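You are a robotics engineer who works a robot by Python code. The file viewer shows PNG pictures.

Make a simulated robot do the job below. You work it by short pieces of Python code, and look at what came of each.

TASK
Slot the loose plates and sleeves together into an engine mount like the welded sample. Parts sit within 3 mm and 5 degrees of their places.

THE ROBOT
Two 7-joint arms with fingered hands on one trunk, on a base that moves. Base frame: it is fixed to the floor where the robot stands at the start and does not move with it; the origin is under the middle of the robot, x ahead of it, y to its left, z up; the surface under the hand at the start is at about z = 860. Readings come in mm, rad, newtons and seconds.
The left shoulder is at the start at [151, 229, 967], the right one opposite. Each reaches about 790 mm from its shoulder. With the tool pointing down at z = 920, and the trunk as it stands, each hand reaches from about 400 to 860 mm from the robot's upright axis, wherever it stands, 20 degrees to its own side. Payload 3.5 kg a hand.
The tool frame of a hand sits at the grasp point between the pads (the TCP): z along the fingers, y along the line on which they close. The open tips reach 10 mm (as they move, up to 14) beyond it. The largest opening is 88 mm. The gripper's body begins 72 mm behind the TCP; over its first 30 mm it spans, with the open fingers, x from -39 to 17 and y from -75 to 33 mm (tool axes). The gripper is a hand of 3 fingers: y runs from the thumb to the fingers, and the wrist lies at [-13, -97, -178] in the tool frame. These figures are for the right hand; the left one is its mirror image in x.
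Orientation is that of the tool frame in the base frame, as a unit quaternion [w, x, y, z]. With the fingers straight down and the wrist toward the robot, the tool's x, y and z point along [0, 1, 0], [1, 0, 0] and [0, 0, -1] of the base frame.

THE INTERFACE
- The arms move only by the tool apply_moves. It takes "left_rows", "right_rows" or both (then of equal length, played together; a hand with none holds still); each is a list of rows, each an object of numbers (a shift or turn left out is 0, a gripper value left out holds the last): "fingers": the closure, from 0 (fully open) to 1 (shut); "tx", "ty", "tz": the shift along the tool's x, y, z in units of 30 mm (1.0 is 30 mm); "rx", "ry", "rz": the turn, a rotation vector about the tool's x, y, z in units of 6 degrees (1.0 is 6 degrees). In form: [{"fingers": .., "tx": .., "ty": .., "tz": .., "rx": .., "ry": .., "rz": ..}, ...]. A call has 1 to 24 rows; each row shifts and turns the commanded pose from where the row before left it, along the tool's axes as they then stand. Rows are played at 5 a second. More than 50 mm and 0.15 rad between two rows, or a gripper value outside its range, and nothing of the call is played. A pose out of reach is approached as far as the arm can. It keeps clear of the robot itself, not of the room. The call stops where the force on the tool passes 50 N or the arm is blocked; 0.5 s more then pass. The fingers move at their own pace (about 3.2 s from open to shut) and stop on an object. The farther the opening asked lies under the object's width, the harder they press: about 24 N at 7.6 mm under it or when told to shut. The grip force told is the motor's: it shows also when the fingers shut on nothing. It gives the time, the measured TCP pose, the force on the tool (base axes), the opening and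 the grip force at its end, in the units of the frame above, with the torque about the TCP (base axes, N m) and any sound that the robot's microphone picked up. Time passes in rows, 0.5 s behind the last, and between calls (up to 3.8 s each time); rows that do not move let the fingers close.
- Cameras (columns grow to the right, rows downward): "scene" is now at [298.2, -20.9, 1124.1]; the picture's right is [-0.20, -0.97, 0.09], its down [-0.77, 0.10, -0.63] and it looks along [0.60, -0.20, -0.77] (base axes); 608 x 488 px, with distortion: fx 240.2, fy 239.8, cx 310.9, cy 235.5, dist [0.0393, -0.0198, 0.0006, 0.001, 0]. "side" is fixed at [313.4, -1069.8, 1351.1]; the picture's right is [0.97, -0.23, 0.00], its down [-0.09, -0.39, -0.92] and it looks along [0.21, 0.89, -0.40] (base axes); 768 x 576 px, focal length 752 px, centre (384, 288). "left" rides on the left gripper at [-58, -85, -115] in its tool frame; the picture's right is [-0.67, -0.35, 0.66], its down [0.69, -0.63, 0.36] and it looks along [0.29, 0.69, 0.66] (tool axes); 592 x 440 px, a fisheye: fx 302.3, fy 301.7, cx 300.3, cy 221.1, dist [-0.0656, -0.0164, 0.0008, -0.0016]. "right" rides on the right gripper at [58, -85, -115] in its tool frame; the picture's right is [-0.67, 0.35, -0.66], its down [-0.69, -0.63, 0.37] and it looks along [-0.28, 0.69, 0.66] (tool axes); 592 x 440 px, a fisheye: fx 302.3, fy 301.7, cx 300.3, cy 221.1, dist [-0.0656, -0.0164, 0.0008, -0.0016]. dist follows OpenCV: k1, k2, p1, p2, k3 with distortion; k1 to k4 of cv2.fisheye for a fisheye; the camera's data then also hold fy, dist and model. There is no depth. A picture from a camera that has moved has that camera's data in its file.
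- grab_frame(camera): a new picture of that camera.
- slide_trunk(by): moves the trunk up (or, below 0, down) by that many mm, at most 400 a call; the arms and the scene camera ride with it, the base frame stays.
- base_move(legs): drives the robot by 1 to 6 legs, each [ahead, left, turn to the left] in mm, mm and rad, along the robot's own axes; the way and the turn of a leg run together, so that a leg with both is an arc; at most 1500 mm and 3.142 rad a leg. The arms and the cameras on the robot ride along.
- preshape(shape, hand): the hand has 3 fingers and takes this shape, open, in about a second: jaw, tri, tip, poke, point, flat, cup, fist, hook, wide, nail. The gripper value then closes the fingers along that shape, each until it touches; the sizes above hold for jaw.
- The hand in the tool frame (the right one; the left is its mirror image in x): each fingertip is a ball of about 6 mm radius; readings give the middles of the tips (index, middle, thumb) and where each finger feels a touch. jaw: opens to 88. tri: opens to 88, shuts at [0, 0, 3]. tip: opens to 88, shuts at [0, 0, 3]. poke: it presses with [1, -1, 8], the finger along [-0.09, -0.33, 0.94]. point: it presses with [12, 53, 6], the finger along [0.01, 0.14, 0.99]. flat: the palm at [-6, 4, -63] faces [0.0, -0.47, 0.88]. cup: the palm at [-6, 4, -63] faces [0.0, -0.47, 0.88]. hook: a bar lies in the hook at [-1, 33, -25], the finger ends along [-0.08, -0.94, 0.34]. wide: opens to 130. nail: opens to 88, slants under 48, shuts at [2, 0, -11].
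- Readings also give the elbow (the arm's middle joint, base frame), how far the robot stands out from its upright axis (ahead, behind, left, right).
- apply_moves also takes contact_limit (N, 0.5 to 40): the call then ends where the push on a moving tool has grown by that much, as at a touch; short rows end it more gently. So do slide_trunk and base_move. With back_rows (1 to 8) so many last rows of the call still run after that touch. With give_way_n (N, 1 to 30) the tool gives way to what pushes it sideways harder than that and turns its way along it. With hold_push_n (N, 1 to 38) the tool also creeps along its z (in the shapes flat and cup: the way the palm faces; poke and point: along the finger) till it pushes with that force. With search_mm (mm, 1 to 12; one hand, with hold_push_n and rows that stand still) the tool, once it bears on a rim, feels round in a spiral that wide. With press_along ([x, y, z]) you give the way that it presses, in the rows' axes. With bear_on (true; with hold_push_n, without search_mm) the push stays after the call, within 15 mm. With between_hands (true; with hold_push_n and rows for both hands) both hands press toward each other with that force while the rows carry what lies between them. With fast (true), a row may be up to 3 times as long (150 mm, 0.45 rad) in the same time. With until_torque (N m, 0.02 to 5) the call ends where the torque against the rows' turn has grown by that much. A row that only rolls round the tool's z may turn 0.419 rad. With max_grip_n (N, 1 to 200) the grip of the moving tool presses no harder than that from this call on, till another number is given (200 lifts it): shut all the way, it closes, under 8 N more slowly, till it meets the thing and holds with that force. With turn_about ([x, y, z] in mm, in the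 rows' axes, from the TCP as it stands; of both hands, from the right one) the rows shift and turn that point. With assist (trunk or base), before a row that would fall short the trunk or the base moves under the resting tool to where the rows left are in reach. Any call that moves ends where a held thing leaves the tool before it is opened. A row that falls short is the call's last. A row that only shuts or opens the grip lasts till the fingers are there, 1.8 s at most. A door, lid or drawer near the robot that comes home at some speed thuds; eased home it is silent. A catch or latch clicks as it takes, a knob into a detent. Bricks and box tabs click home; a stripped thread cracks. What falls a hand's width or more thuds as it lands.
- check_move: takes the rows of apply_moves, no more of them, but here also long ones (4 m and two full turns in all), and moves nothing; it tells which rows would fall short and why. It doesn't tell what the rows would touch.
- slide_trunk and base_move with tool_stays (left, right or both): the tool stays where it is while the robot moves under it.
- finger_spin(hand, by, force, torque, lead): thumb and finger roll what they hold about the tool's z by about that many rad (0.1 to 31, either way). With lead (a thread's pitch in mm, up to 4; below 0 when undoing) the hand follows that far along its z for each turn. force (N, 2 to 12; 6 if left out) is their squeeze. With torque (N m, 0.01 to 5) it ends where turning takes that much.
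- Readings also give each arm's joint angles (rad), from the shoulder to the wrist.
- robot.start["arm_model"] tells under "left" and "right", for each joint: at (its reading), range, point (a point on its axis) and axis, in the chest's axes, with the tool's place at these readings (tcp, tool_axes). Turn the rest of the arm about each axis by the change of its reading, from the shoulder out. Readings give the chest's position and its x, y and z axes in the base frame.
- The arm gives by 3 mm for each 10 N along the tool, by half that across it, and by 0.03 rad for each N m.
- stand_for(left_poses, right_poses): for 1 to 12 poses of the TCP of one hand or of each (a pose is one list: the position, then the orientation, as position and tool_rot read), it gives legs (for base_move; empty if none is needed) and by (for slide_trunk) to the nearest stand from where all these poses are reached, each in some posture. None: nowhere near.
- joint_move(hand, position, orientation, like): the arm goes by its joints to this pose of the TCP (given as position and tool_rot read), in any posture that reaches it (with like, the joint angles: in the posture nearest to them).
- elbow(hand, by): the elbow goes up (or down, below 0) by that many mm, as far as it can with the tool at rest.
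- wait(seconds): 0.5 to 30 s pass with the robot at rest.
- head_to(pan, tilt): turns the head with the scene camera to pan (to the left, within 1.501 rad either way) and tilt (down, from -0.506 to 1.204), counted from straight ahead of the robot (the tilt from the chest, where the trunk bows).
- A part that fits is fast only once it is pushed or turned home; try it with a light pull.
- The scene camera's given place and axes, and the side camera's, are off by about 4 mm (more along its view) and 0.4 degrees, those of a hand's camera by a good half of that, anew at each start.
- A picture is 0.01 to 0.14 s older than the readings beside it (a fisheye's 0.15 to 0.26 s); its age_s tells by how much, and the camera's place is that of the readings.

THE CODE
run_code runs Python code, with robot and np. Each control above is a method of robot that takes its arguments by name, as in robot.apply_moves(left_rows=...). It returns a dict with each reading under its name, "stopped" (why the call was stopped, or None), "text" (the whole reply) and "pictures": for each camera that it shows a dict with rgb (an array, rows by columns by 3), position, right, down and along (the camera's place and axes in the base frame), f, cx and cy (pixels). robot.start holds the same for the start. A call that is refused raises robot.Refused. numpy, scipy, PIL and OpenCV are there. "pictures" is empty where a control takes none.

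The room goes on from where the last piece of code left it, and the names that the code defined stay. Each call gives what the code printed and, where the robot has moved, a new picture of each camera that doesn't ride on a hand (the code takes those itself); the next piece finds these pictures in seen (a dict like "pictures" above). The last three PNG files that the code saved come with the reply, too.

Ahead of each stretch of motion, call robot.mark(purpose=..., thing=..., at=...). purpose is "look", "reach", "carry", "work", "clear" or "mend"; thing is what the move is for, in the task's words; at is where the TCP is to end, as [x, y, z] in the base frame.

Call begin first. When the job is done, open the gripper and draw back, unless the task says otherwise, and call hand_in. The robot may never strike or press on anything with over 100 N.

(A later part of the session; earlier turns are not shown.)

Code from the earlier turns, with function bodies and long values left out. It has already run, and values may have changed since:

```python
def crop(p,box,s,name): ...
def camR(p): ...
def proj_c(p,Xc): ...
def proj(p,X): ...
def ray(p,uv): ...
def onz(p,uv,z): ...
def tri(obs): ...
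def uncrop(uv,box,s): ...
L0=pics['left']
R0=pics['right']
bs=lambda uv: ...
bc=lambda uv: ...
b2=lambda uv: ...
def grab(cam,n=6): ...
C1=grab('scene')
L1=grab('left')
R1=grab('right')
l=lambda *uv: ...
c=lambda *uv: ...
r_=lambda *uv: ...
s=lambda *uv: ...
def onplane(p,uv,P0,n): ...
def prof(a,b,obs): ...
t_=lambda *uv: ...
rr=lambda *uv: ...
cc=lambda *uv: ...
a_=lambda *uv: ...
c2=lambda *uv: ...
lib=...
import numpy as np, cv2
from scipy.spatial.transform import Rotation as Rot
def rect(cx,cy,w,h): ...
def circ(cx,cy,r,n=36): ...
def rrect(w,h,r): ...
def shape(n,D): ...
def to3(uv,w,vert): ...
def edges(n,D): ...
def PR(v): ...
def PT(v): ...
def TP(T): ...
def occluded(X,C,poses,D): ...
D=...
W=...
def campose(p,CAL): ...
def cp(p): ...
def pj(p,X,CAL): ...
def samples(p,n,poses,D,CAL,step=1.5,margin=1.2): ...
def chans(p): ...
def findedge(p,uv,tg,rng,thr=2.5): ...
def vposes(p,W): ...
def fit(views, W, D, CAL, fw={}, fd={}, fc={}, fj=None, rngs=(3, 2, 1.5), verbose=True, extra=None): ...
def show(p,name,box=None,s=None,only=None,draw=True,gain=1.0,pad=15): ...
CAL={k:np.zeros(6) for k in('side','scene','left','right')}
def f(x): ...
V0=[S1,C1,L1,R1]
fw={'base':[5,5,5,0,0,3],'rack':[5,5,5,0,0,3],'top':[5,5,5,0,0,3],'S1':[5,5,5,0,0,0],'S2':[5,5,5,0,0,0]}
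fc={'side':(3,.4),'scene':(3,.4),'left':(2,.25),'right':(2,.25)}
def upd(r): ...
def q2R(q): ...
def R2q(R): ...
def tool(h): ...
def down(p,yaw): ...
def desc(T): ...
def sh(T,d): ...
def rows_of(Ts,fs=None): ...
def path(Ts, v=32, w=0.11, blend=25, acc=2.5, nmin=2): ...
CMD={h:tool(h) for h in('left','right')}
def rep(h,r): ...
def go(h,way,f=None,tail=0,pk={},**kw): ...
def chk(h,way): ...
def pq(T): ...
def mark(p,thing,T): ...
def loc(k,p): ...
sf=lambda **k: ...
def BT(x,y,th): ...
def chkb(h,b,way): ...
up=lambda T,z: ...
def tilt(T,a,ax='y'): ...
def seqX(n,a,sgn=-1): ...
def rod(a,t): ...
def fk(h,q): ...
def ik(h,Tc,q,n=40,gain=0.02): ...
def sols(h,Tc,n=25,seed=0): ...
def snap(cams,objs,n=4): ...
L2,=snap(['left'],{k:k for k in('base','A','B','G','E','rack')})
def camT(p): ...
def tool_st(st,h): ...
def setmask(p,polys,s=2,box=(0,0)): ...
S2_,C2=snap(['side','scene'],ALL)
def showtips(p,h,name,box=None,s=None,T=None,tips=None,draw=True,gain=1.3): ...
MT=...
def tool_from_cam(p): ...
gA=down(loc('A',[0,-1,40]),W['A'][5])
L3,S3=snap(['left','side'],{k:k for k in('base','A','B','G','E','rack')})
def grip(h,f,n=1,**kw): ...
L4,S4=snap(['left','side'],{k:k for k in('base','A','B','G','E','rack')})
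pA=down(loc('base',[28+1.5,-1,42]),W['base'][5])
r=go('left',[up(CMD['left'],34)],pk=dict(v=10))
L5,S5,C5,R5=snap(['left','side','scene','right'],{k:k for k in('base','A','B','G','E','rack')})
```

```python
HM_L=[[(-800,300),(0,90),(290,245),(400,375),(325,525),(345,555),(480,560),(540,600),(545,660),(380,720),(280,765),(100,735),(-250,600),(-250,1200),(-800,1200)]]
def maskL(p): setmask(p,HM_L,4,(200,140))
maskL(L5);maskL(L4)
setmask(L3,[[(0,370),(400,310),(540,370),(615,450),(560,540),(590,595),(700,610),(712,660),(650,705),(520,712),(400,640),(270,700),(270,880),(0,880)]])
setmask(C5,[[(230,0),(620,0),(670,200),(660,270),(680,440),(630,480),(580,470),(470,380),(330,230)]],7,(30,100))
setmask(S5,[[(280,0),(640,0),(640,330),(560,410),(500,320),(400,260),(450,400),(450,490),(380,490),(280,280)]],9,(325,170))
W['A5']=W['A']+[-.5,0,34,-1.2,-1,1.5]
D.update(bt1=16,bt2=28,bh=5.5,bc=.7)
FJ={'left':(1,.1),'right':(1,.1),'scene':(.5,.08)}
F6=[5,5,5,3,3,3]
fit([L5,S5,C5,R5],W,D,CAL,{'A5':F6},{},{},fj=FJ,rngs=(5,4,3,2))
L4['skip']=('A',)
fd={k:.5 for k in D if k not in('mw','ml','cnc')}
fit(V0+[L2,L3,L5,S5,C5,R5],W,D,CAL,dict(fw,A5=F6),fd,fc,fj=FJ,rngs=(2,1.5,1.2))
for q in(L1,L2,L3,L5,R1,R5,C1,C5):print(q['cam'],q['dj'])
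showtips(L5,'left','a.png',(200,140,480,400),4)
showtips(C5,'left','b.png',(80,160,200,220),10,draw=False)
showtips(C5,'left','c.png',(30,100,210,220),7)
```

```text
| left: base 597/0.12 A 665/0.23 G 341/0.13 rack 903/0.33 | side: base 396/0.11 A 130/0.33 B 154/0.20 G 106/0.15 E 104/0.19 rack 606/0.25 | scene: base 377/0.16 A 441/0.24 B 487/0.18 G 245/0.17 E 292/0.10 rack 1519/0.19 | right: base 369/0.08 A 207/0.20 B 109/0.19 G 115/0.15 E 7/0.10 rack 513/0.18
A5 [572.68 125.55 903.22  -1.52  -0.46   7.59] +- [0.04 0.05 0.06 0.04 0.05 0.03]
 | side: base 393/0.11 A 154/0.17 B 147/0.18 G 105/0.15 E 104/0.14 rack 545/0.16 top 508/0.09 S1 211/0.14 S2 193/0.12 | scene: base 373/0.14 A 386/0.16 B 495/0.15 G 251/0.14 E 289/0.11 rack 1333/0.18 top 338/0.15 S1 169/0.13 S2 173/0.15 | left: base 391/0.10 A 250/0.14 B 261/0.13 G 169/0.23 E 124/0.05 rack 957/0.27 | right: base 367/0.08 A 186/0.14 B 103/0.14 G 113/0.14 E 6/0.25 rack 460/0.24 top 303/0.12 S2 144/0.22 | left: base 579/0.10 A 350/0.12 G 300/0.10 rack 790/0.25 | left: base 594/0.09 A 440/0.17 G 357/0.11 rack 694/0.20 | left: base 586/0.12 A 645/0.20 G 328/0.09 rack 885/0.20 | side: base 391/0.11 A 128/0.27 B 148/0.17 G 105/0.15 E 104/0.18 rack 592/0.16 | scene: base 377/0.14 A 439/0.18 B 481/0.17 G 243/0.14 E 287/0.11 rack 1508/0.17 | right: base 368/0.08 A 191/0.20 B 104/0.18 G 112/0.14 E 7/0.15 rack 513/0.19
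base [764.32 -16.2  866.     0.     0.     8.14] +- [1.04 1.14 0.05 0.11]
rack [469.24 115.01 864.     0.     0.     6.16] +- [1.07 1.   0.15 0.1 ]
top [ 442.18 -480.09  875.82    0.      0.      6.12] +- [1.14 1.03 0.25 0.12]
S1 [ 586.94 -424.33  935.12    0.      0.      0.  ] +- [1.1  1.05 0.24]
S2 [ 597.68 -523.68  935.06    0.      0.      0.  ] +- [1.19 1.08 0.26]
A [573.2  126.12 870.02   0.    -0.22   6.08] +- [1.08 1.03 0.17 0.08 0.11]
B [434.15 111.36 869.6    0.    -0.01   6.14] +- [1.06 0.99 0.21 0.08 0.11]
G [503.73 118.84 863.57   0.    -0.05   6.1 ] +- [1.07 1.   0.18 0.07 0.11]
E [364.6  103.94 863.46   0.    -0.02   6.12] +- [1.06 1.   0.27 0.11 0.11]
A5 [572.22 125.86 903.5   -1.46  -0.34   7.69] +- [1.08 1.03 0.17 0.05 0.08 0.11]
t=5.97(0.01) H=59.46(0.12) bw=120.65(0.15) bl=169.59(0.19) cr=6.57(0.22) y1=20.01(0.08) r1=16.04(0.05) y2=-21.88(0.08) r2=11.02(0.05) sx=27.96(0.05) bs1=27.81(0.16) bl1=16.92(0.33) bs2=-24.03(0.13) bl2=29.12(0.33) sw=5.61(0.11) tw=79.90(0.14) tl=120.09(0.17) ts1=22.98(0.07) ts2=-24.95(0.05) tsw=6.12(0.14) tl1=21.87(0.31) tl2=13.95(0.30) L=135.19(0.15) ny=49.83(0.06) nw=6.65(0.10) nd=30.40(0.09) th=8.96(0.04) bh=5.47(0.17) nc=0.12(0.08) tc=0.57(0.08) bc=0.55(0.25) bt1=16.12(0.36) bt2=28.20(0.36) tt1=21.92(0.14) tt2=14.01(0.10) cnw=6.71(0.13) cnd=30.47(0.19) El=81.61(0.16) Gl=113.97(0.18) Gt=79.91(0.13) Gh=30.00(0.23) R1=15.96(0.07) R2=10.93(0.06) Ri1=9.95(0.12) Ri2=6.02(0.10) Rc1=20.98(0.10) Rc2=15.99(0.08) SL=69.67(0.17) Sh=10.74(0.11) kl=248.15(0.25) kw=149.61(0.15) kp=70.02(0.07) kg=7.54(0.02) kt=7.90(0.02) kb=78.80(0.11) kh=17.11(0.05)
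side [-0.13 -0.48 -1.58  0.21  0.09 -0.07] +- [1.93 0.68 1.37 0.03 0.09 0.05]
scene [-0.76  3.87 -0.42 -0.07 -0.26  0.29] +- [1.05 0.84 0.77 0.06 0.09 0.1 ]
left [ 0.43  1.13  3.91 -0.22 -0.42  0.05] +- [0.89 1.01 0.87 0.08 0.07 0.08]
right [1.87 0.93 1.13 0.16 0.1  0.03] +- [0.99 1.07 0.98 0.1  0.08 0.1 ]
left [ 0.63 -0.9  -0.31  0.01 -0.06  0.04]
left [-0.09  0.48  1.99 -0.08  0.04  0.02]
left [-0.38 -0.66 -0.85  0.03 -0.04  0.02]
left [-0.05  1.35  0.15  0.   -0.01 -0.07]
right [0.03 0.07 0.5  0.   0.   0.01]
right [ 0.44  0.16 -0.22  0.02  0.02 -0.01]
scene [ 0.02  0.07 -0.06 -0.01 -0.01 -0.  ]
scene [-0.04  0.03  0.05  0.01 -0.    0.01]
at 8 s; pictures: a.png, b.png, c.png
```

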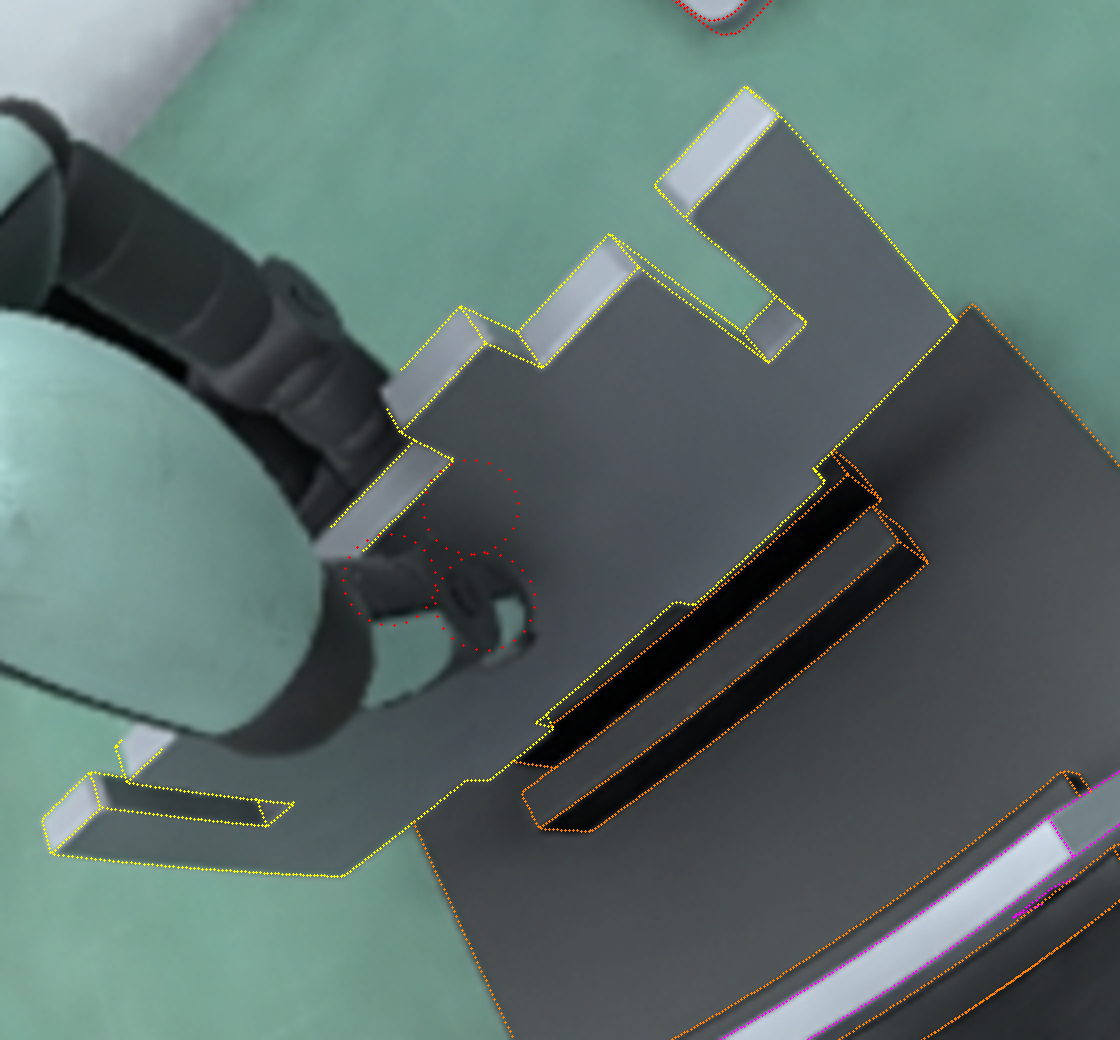

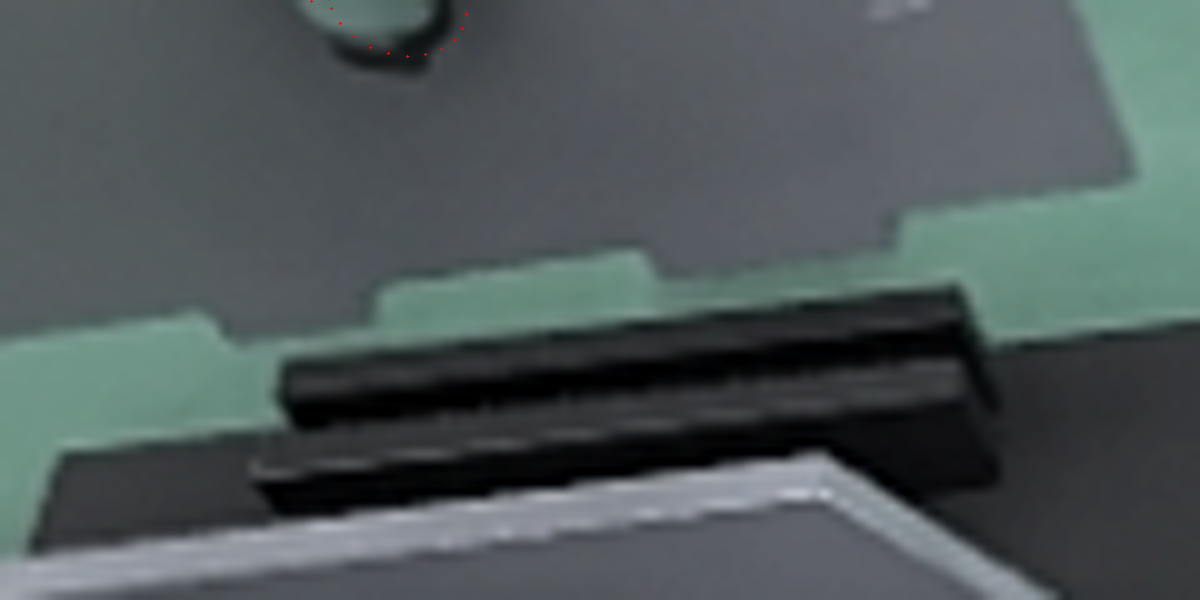

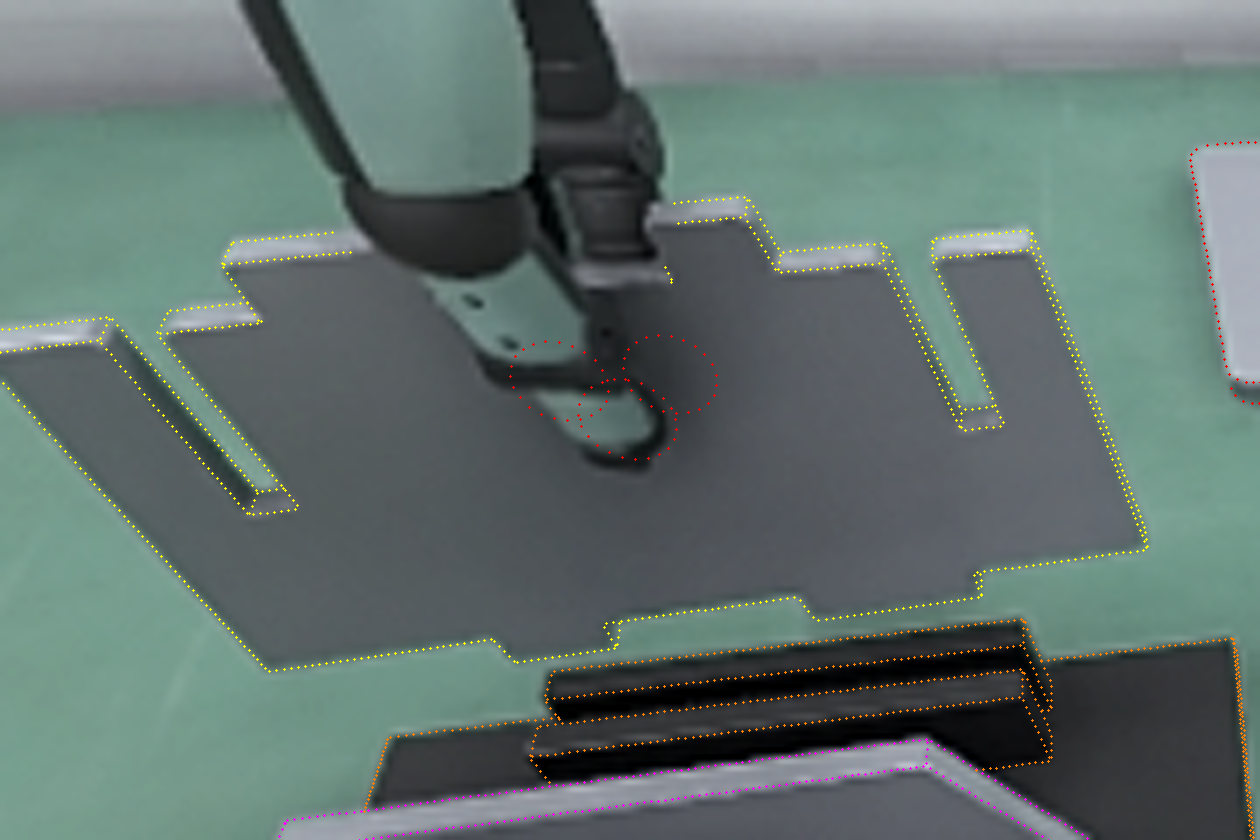

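```python
def tool_fit(p):
    C,R=campose(p,CAL);c=CAL[p['cam']]
    R0=Rot.from_rotvec(np.radians(c[3:6])).as_matrix().T@R;T=np.eye(4);T[:3,:3]=R0.T;T[:3,3]=C-c[:3]@R0
    return T@np.linalg.inv(MT[p['cam']])
print(desc(tool_fit(L5)));INH=np.linalg.inv(tool_fit(L5))@PT(W['A5']);print(INH)
r=upd(robot.base_move(legs=[[45,-280,0]],tool_stays='left'));print(r['text'])
CMD={h:tool(h) for h in CMD}
```

```text
[574.64 124.42 945.28   0.04   0.14   6.24]
[[ 0.03  1.    0.03  1.67]
 [ 1.   -0.03 -0.01 -2.15]
 [-0.01  0.03 -1.   41.79]
 [ 0.    0.    0.    1.  ]]
time_s: 14.4
left_position: [573.0, 125.3, 945.5]
left_tool_rot: [-0.001, 0.666, 0.746, 0.0]
left_wrist_force: [0.1, -0.1, -2.4]
left_ft_torque: [0.03, -0.03, -0.03]
left_finger_gap: 0.1
left_grip_force: 24.0
left_shape: jaw
left_fingertips: [[-4.7, 4.7, 3.0], [10.4, 4.7, 2.8], [-0.5, -7.8, 2.7]]
left_touch: [[-5.3, 2.5, 2.7], [10.2, 1.9, 2.7], [-0.1, -4.3, 2.4]]
left_joint angles: [1.951, 2.023, -1.126, 2.002, 2.086, -1.536, 1.084]
left_elbow: [220.8, 237.6, 1044.4]
right_position: [471.7, -472.2, 1150.1]
right_tool_rot: [-0.001, 0.707, 0.708, -0.001]
right_wrist_force: [-0.3, -0.3, 0.3]
right_ft_torque: [-0.01, 0.01, 0.01]
right_finger_gap: 87.8
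right_grip_force: 0.1
right_shape: jaw
right_fingertips: [[6.1, 48.9, 2.1], [-8.8, 49.8, 3.0], [0.0, -49.3, 1.5]]
right_joint angles: [2.878, 1.407, -1.258, 1.829, -2.199, 2.491, -3.018]
right_elbow: [319.7, -710.9, 1156.4]
trunk travel left (down, up): [-51.0, 403.0]
robot x, y, heading: [44.0, -281.5, 0.001]
stands out: [568.0, 247.0, 592.0, 497.0]
chest position: [142.7, -280.7, 949.8]
chest axes: [[0.9093, 0.002, -0.4162], [-0.0025, 1.0, -0.0005], [0.4162, 0.0015, 0.9093]]
head pan, tilt: [-0.227, 0.471]
at 14 s; pictures: scene, side
```

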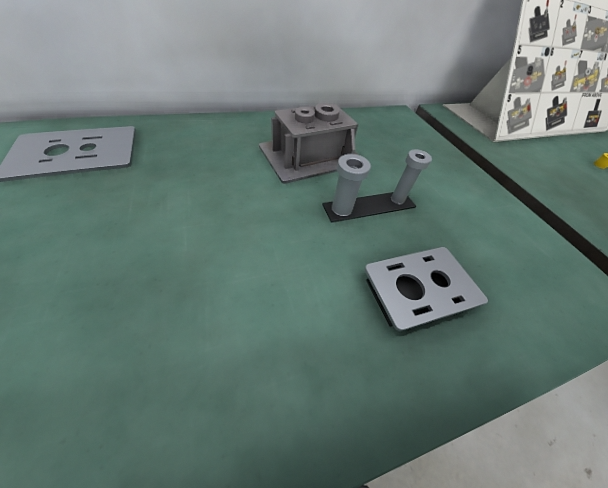

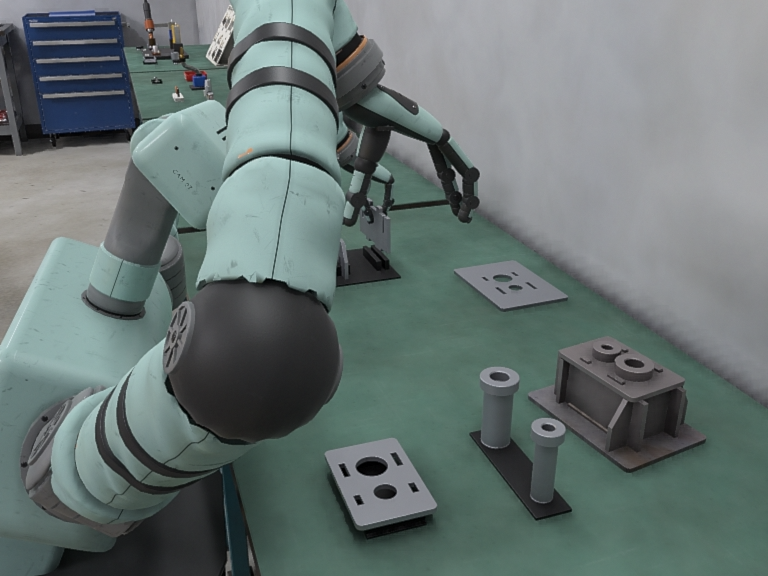

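```python
L6,=snap(['left'],{k:k for k in('base','B','G','E','rack')});L6['objs']['A']='A6';maskL(L6)
C6,R6=snap(['scene','right'],{k:k for k in('base','top','S1','S2')})
W['A6']=TP(tool_from_cam(L6)@INH)
HM_R=[[(1184,370),(950,380),(780,310),(590,405),(630,480),(660,500),(575,610),(440,710),(460,760),(570,740),(680,680),(830,600),(920,740),(920,880),(1184,880)]]
setmask(R6,HM_R);setmask(R1,HM_R)
fit([L6,C6,R6],W,D,CAL,{'A6':F6},{},{},fj={'left':(2,.2),'right':(2,.2),'scene':(2,.2)},rngs=(5,4,3,2,1.5,1.2))
for q in(L6,C6,R6):print(q['cam'],q['dj'])
print(desc(tool_fit(L6)),desc(tool_from_cam(L6)));INH6=np.linalg.inv(tool_fit(L6))@PT(W['A6']);print(TP(np.linalg.inv(INH)@INH6))
show(R6,'a.png',(0,0,592,440),2);show(C6,'b.png',(250,95,500,345),4);show(L6,'c.png',(200,0,592,440),2)
```

```text
| left: base 589/0.10 G 327/0.10 rack 891/0.24 A 636/0.18 | scene: base 492/0.10 top 510/0.15 S1 168/0.17 S2 169/0.17 | right: base 306/0.09 top 514/0.09 S1 149/0.24 S2 146/0.20
A6 [571.77 126.68 903.61  -1.44   0.01   8.19] +- [0.05 0.06 0.11 0.06 0.06 0.05]
left [ 0.14 -0.58 -0.15  0.06 -0.01 -0.1 ]
scene [-0.86  0.02 -0.32 -0.01 -0.05  0.  ]
right [-1.11 -1.5   0.26  0.04 -0.13  0.04]
[574.31 125.26 945.56  -0.03   0.09   6.38] [574.17 125.67 945.37  -0.11   0.01   6.41]
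[-0.16  0.06 -0.16  0.09  0.39  0.37]
at 14 s; pictures: a.png, b.png, c.png
```

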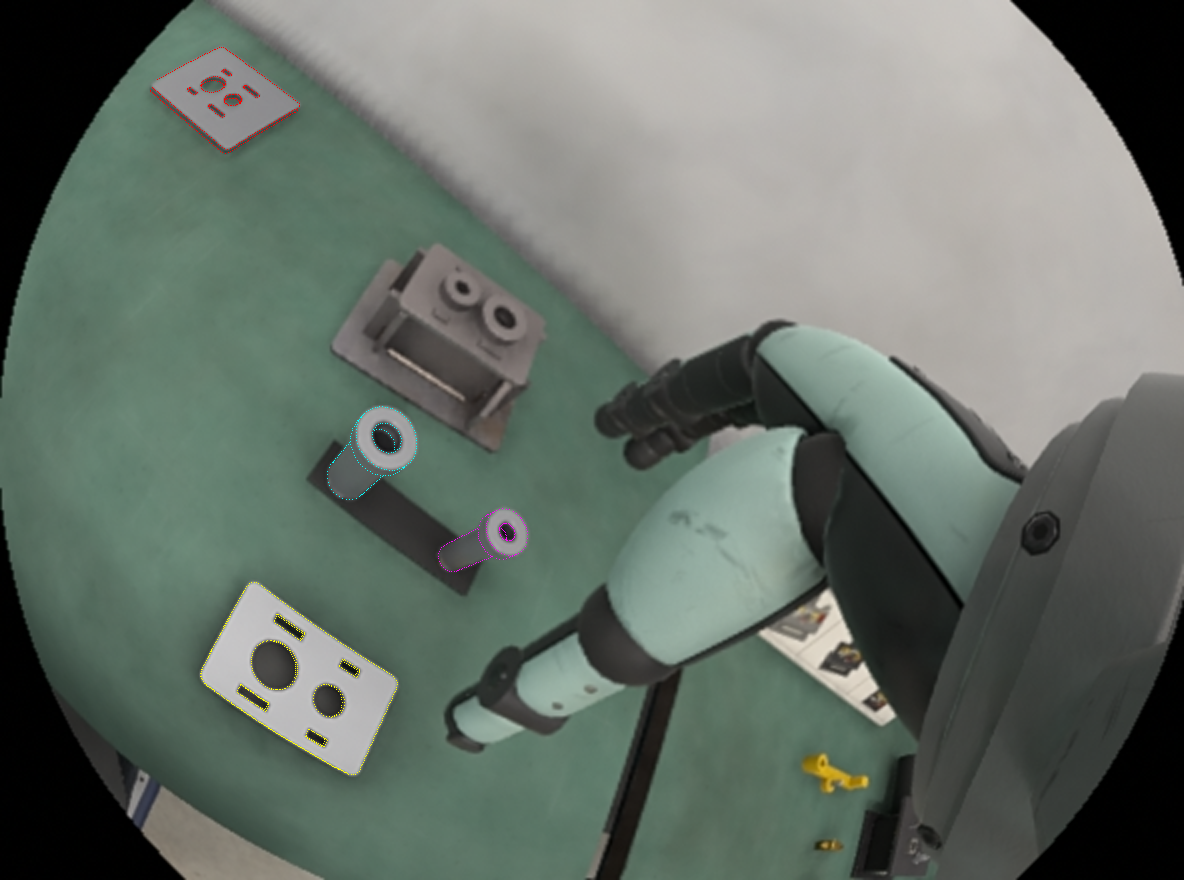

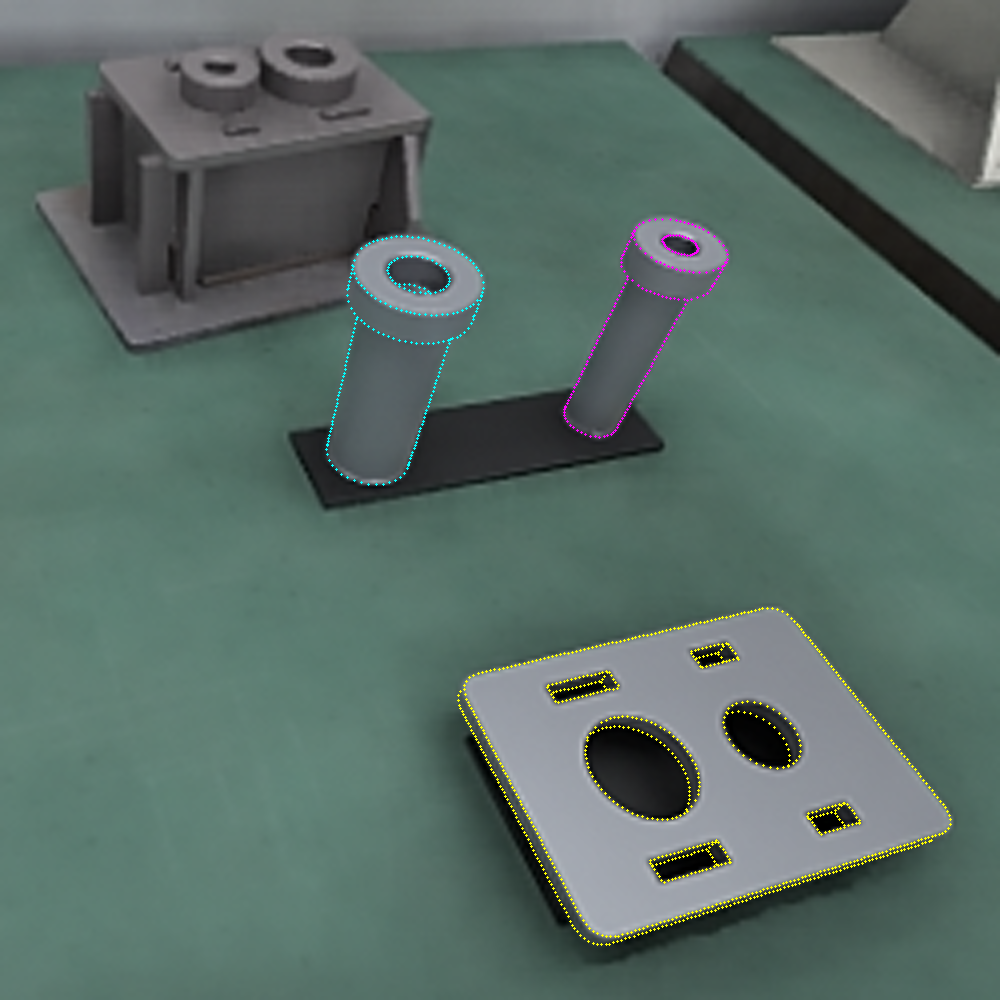

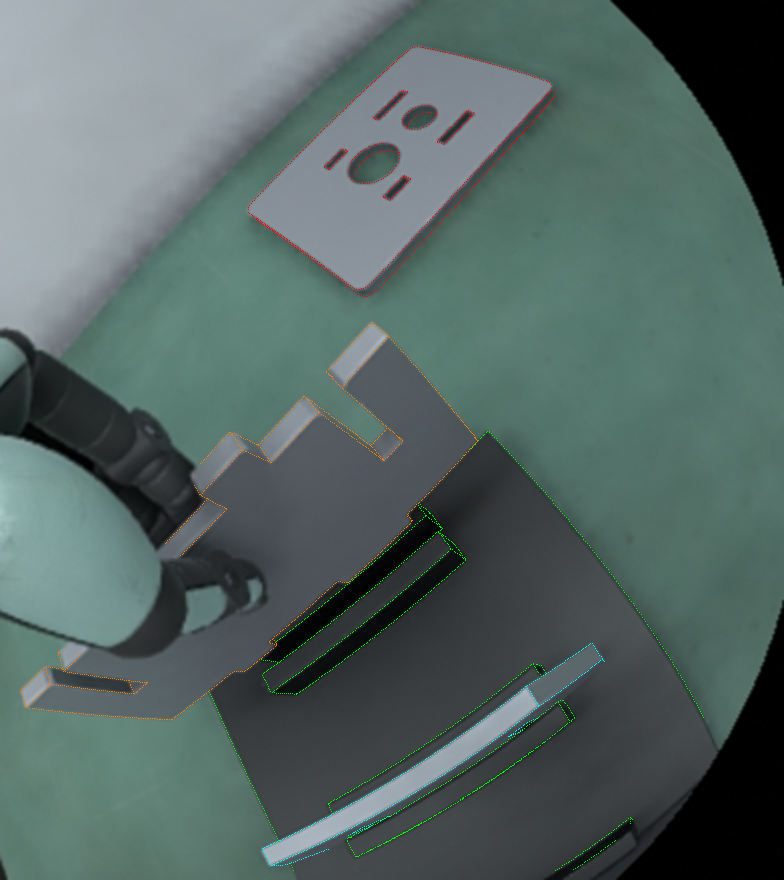

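```python
lib=lib.replace("return [(L,-t,0,False,[1,1,1,0,0,0,0])]","return [(L,-D['tb'],0,False,[1,1,1,0,0,0,0])]");D['tb']=5.5;exec(lib)
REL={'A':[28,0,0,0,0,0],'B':[-28,0,0,0,0,0],'G':[0,50,0,0,0,-90],'E':[0,-50,0,0,0,-90],'top':[0,0,60,0,0,0],'S1':[0,20,66,0,0,0],'S2':[0,-22,66,0,0,0]}
def goal(n,z=0,k='base'): return up(PT(W[k])@PT(np.array(REL[n],float)),z)
CMD['left']=tool_fit(L6)
tA=goal('A',11.5)@np.linalg.inv(INH6)
mid=up(tA,16);mid[:2,3]+=[-25,15]
chk('left',[mid,tA,up(tA,-12)])
r=go('left',[mid,tA],pk=dict(v=28))
def ipose(p,inh): return TP(tool_from_cam(p)@inh)
L7,S7,C7,R7=V7=snap(['left','side','scene','right'],{'base':'base','A':'A7'})
W['A7']=ipose(L7,INH6);maskL(L7);setmask(R7,HM_R)
for q in(S7,C7,R7):q['objs'].update(top='top',S1='S1',S2='S2')
show(L7,'a.png',only=['base','A']);show(S7,'b.png',only=['base','A']);show(C7,'c.png',only=['base','A'])
```

```text
every row is in reach
left fingertips at the last pose, as now bent (base frame): [[800.0, -20.0, 904.0], [798.0, -5.0, 904.0], [786.0, -16.0, 905.0]]
t 17.3 stop None | tool [794.2  -16.1  919.2    1.47   0.08   6.65] cmd [794.72 -14.7  919.39   1.41   0.12   6.33] | F [-0.9, -0.8, -4.4] M [0.0, -0.01, 0.0] gap 1.4 grip 23.7
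at 17 s; pictures: scene, side, a.png, b.png, c.png
```

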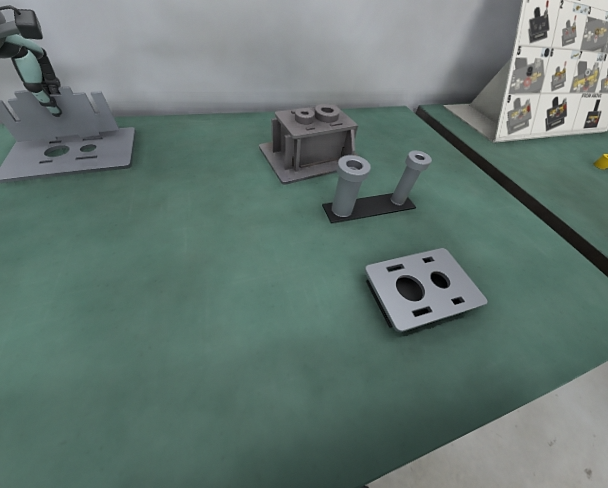

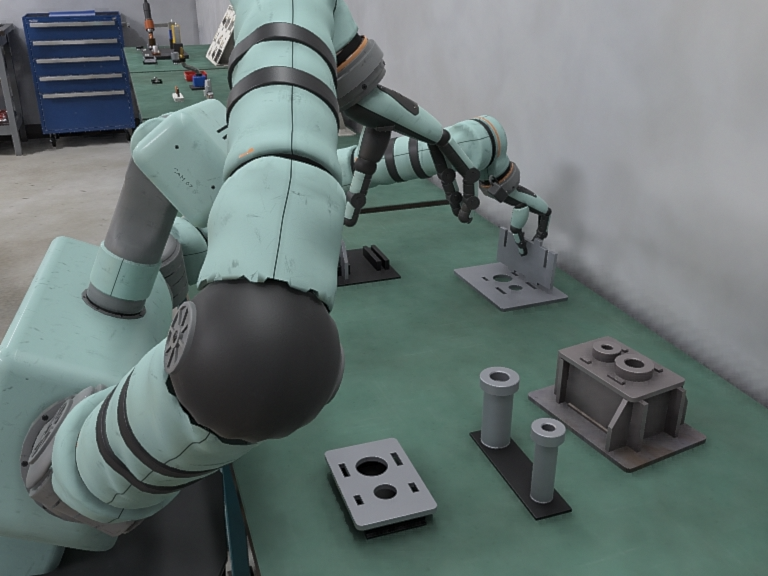

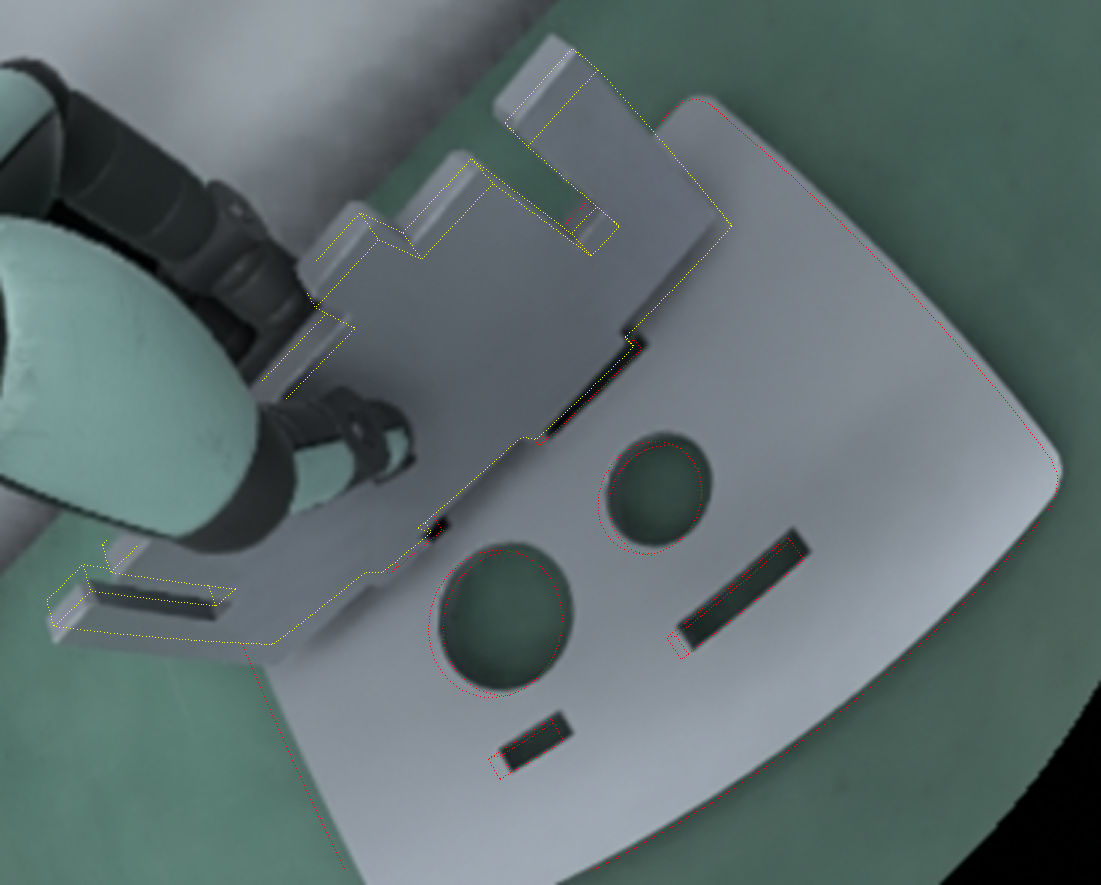

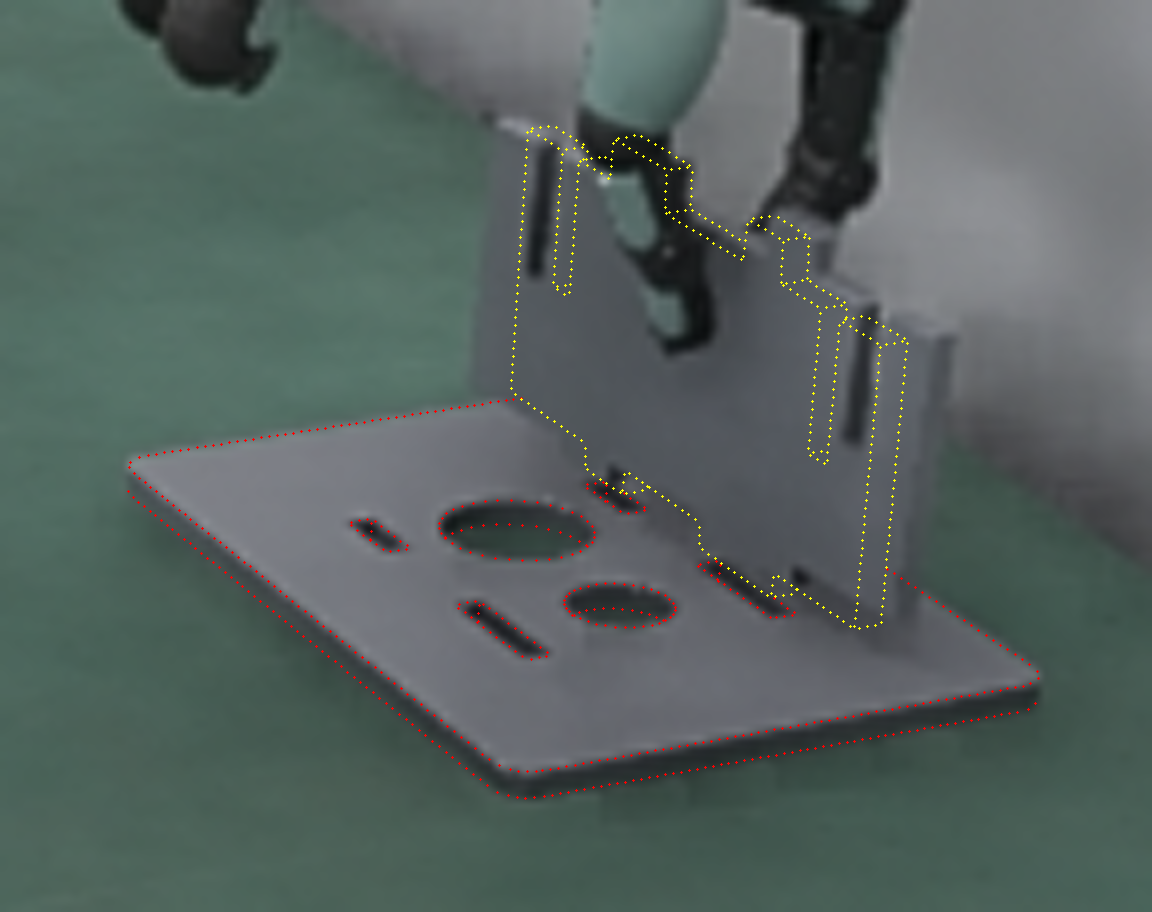

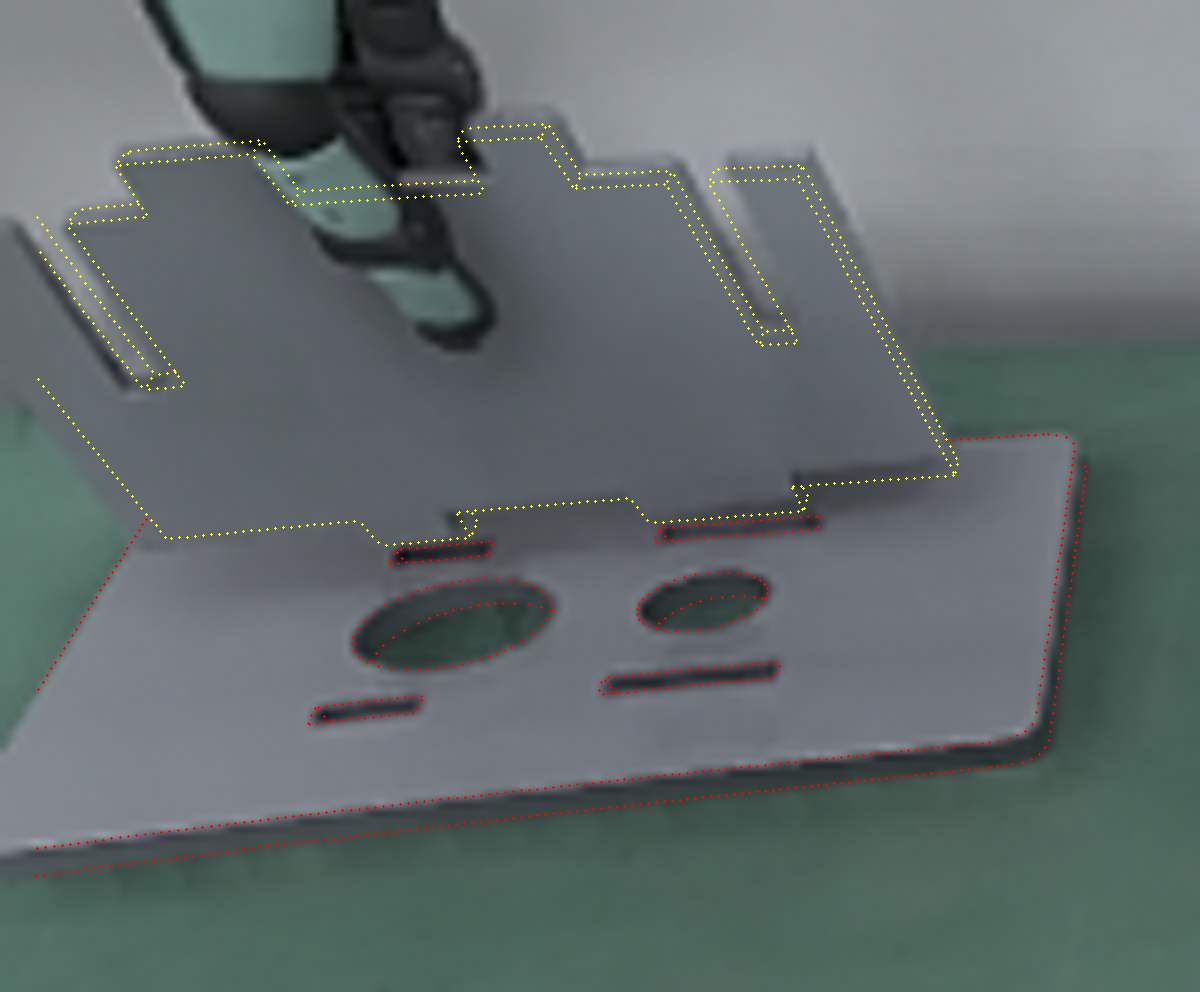

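```python
print(r['text'][:700])
bS,sS=show(S7,'b.png',only=['base','A']);bC,sC=show(C7,'c.png',only=['base','A']);print(bS,sS,bC,sC)
setmask(S7,[[(570,0),(920,0),(890,200),(830,230),(745,235),(700,200),(730,340),(660,365),(570,150)]],sS,bS[:2])
setmask(C7,[[(130,0),(480,0),(495,180),(450,180),(505,320),(470,360),(410,345),(300,250),(180,110)]],sC,bC[:2])
W['A7']+=[0,0,0,0,0,6.5]
L7['skip']=('A',);fit([L7],W,D,CAL,{},{},{},fj={'left':(2,.2)},rngs=(6,4,3,2),verbose=False);L7['skip']=()
fit(V7,W,D,CAL,{'A7':F6},{},{},fj={'left':(2,.2),'right':(2,.2),'scene':(1,.1)},rngs=(5,4,3,2,1.5,1.2))
print(desc(tool_fit(L7)),desc(tool_from_cam(L7)));INH7=np.linalg.inv(tool_fit(L7))@PT(W['A7']);print(TP(np.linalg.inv(INH6)@INH7))
print('err',TP(np.linalg.inv(goal('A'))@PT(W['A7'])))
show(L7,'a.png',only=['base','A']);show(S7,'b.png',only=['base','A']);show(C7,'c.png',only=['base','A'])
```

```text
time_s: 17.3
left_position: [794.2, -16.1, 919.2]
left_tool_rot: [-0.01, 0.665, 0.747, 0.008]
left_wrist_force: [-0.9, -0.8, -4.4]
left_ft_torque: [0.0, -0.01, 0.0]
left_finger_gap: 1.4
left_grip_force: 23.7
left_shape: jaw
left_fingertips: [[-4.6, 6.2, 3.2], [7.1, 3.4, 3.2], [-0.8, -6.4, 1.9]]
left_touch: [[-4.2, 3.0, 2.9], [7.0, 0.0, 2.2], [-1.1, -4.4, 1.7]]
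left_joint angles: [2.021, 1.121, -1.164, 1.236, 1.749, -1.628, 1.178]
left_elbow: [449.3, 111.3, 1021.1]
right_position: [472.1, -472.5, 1149.8]
right_tool_rot: [-0.002, 0.707, 0.708, -0.002]
right_wrist_force: [-0.8, -0.1, -0.5]
right_ft_torque: [0.03, 0.0, -0.01]
right_finger_gap: 87.8
right_grip_force: 0.0
right_shape: jaw
right_fi
(438, 212, 582, 326) 8 (0, 73, 150, 197) 8
 | left: base 806/0.17 A 712/0.26 | side: base 352/0.13 A 131/0.59 top 501/0.09 S1 210/0.14 S2 194/0.13 | scene: base 414/0.14 A 204/0.59 top 512/0.16 S1 174/0.15 S2 167/0.16 | right: base 279/0.08 A 131/0.44 top 515/0.09 S1 147/0.23 S2 154/0.21
A7 [789.49 -10.5  878.56   0.26   1.2   12.38] +- [0.06 0.08 0.1  0.08 0.11 0.07]
[792.96 -13.19 920.14   1.     0.1    6.39] [794.2  -15.49 917.91   1.42   0.11   6.51]
[-0.75  0.63  0.33  0.67  1.17  4.19]
err [-2.27  2.08 12.56  0.26  1.2   4.25]
at 17 s; pictures: a.png, b.png, c.png
```

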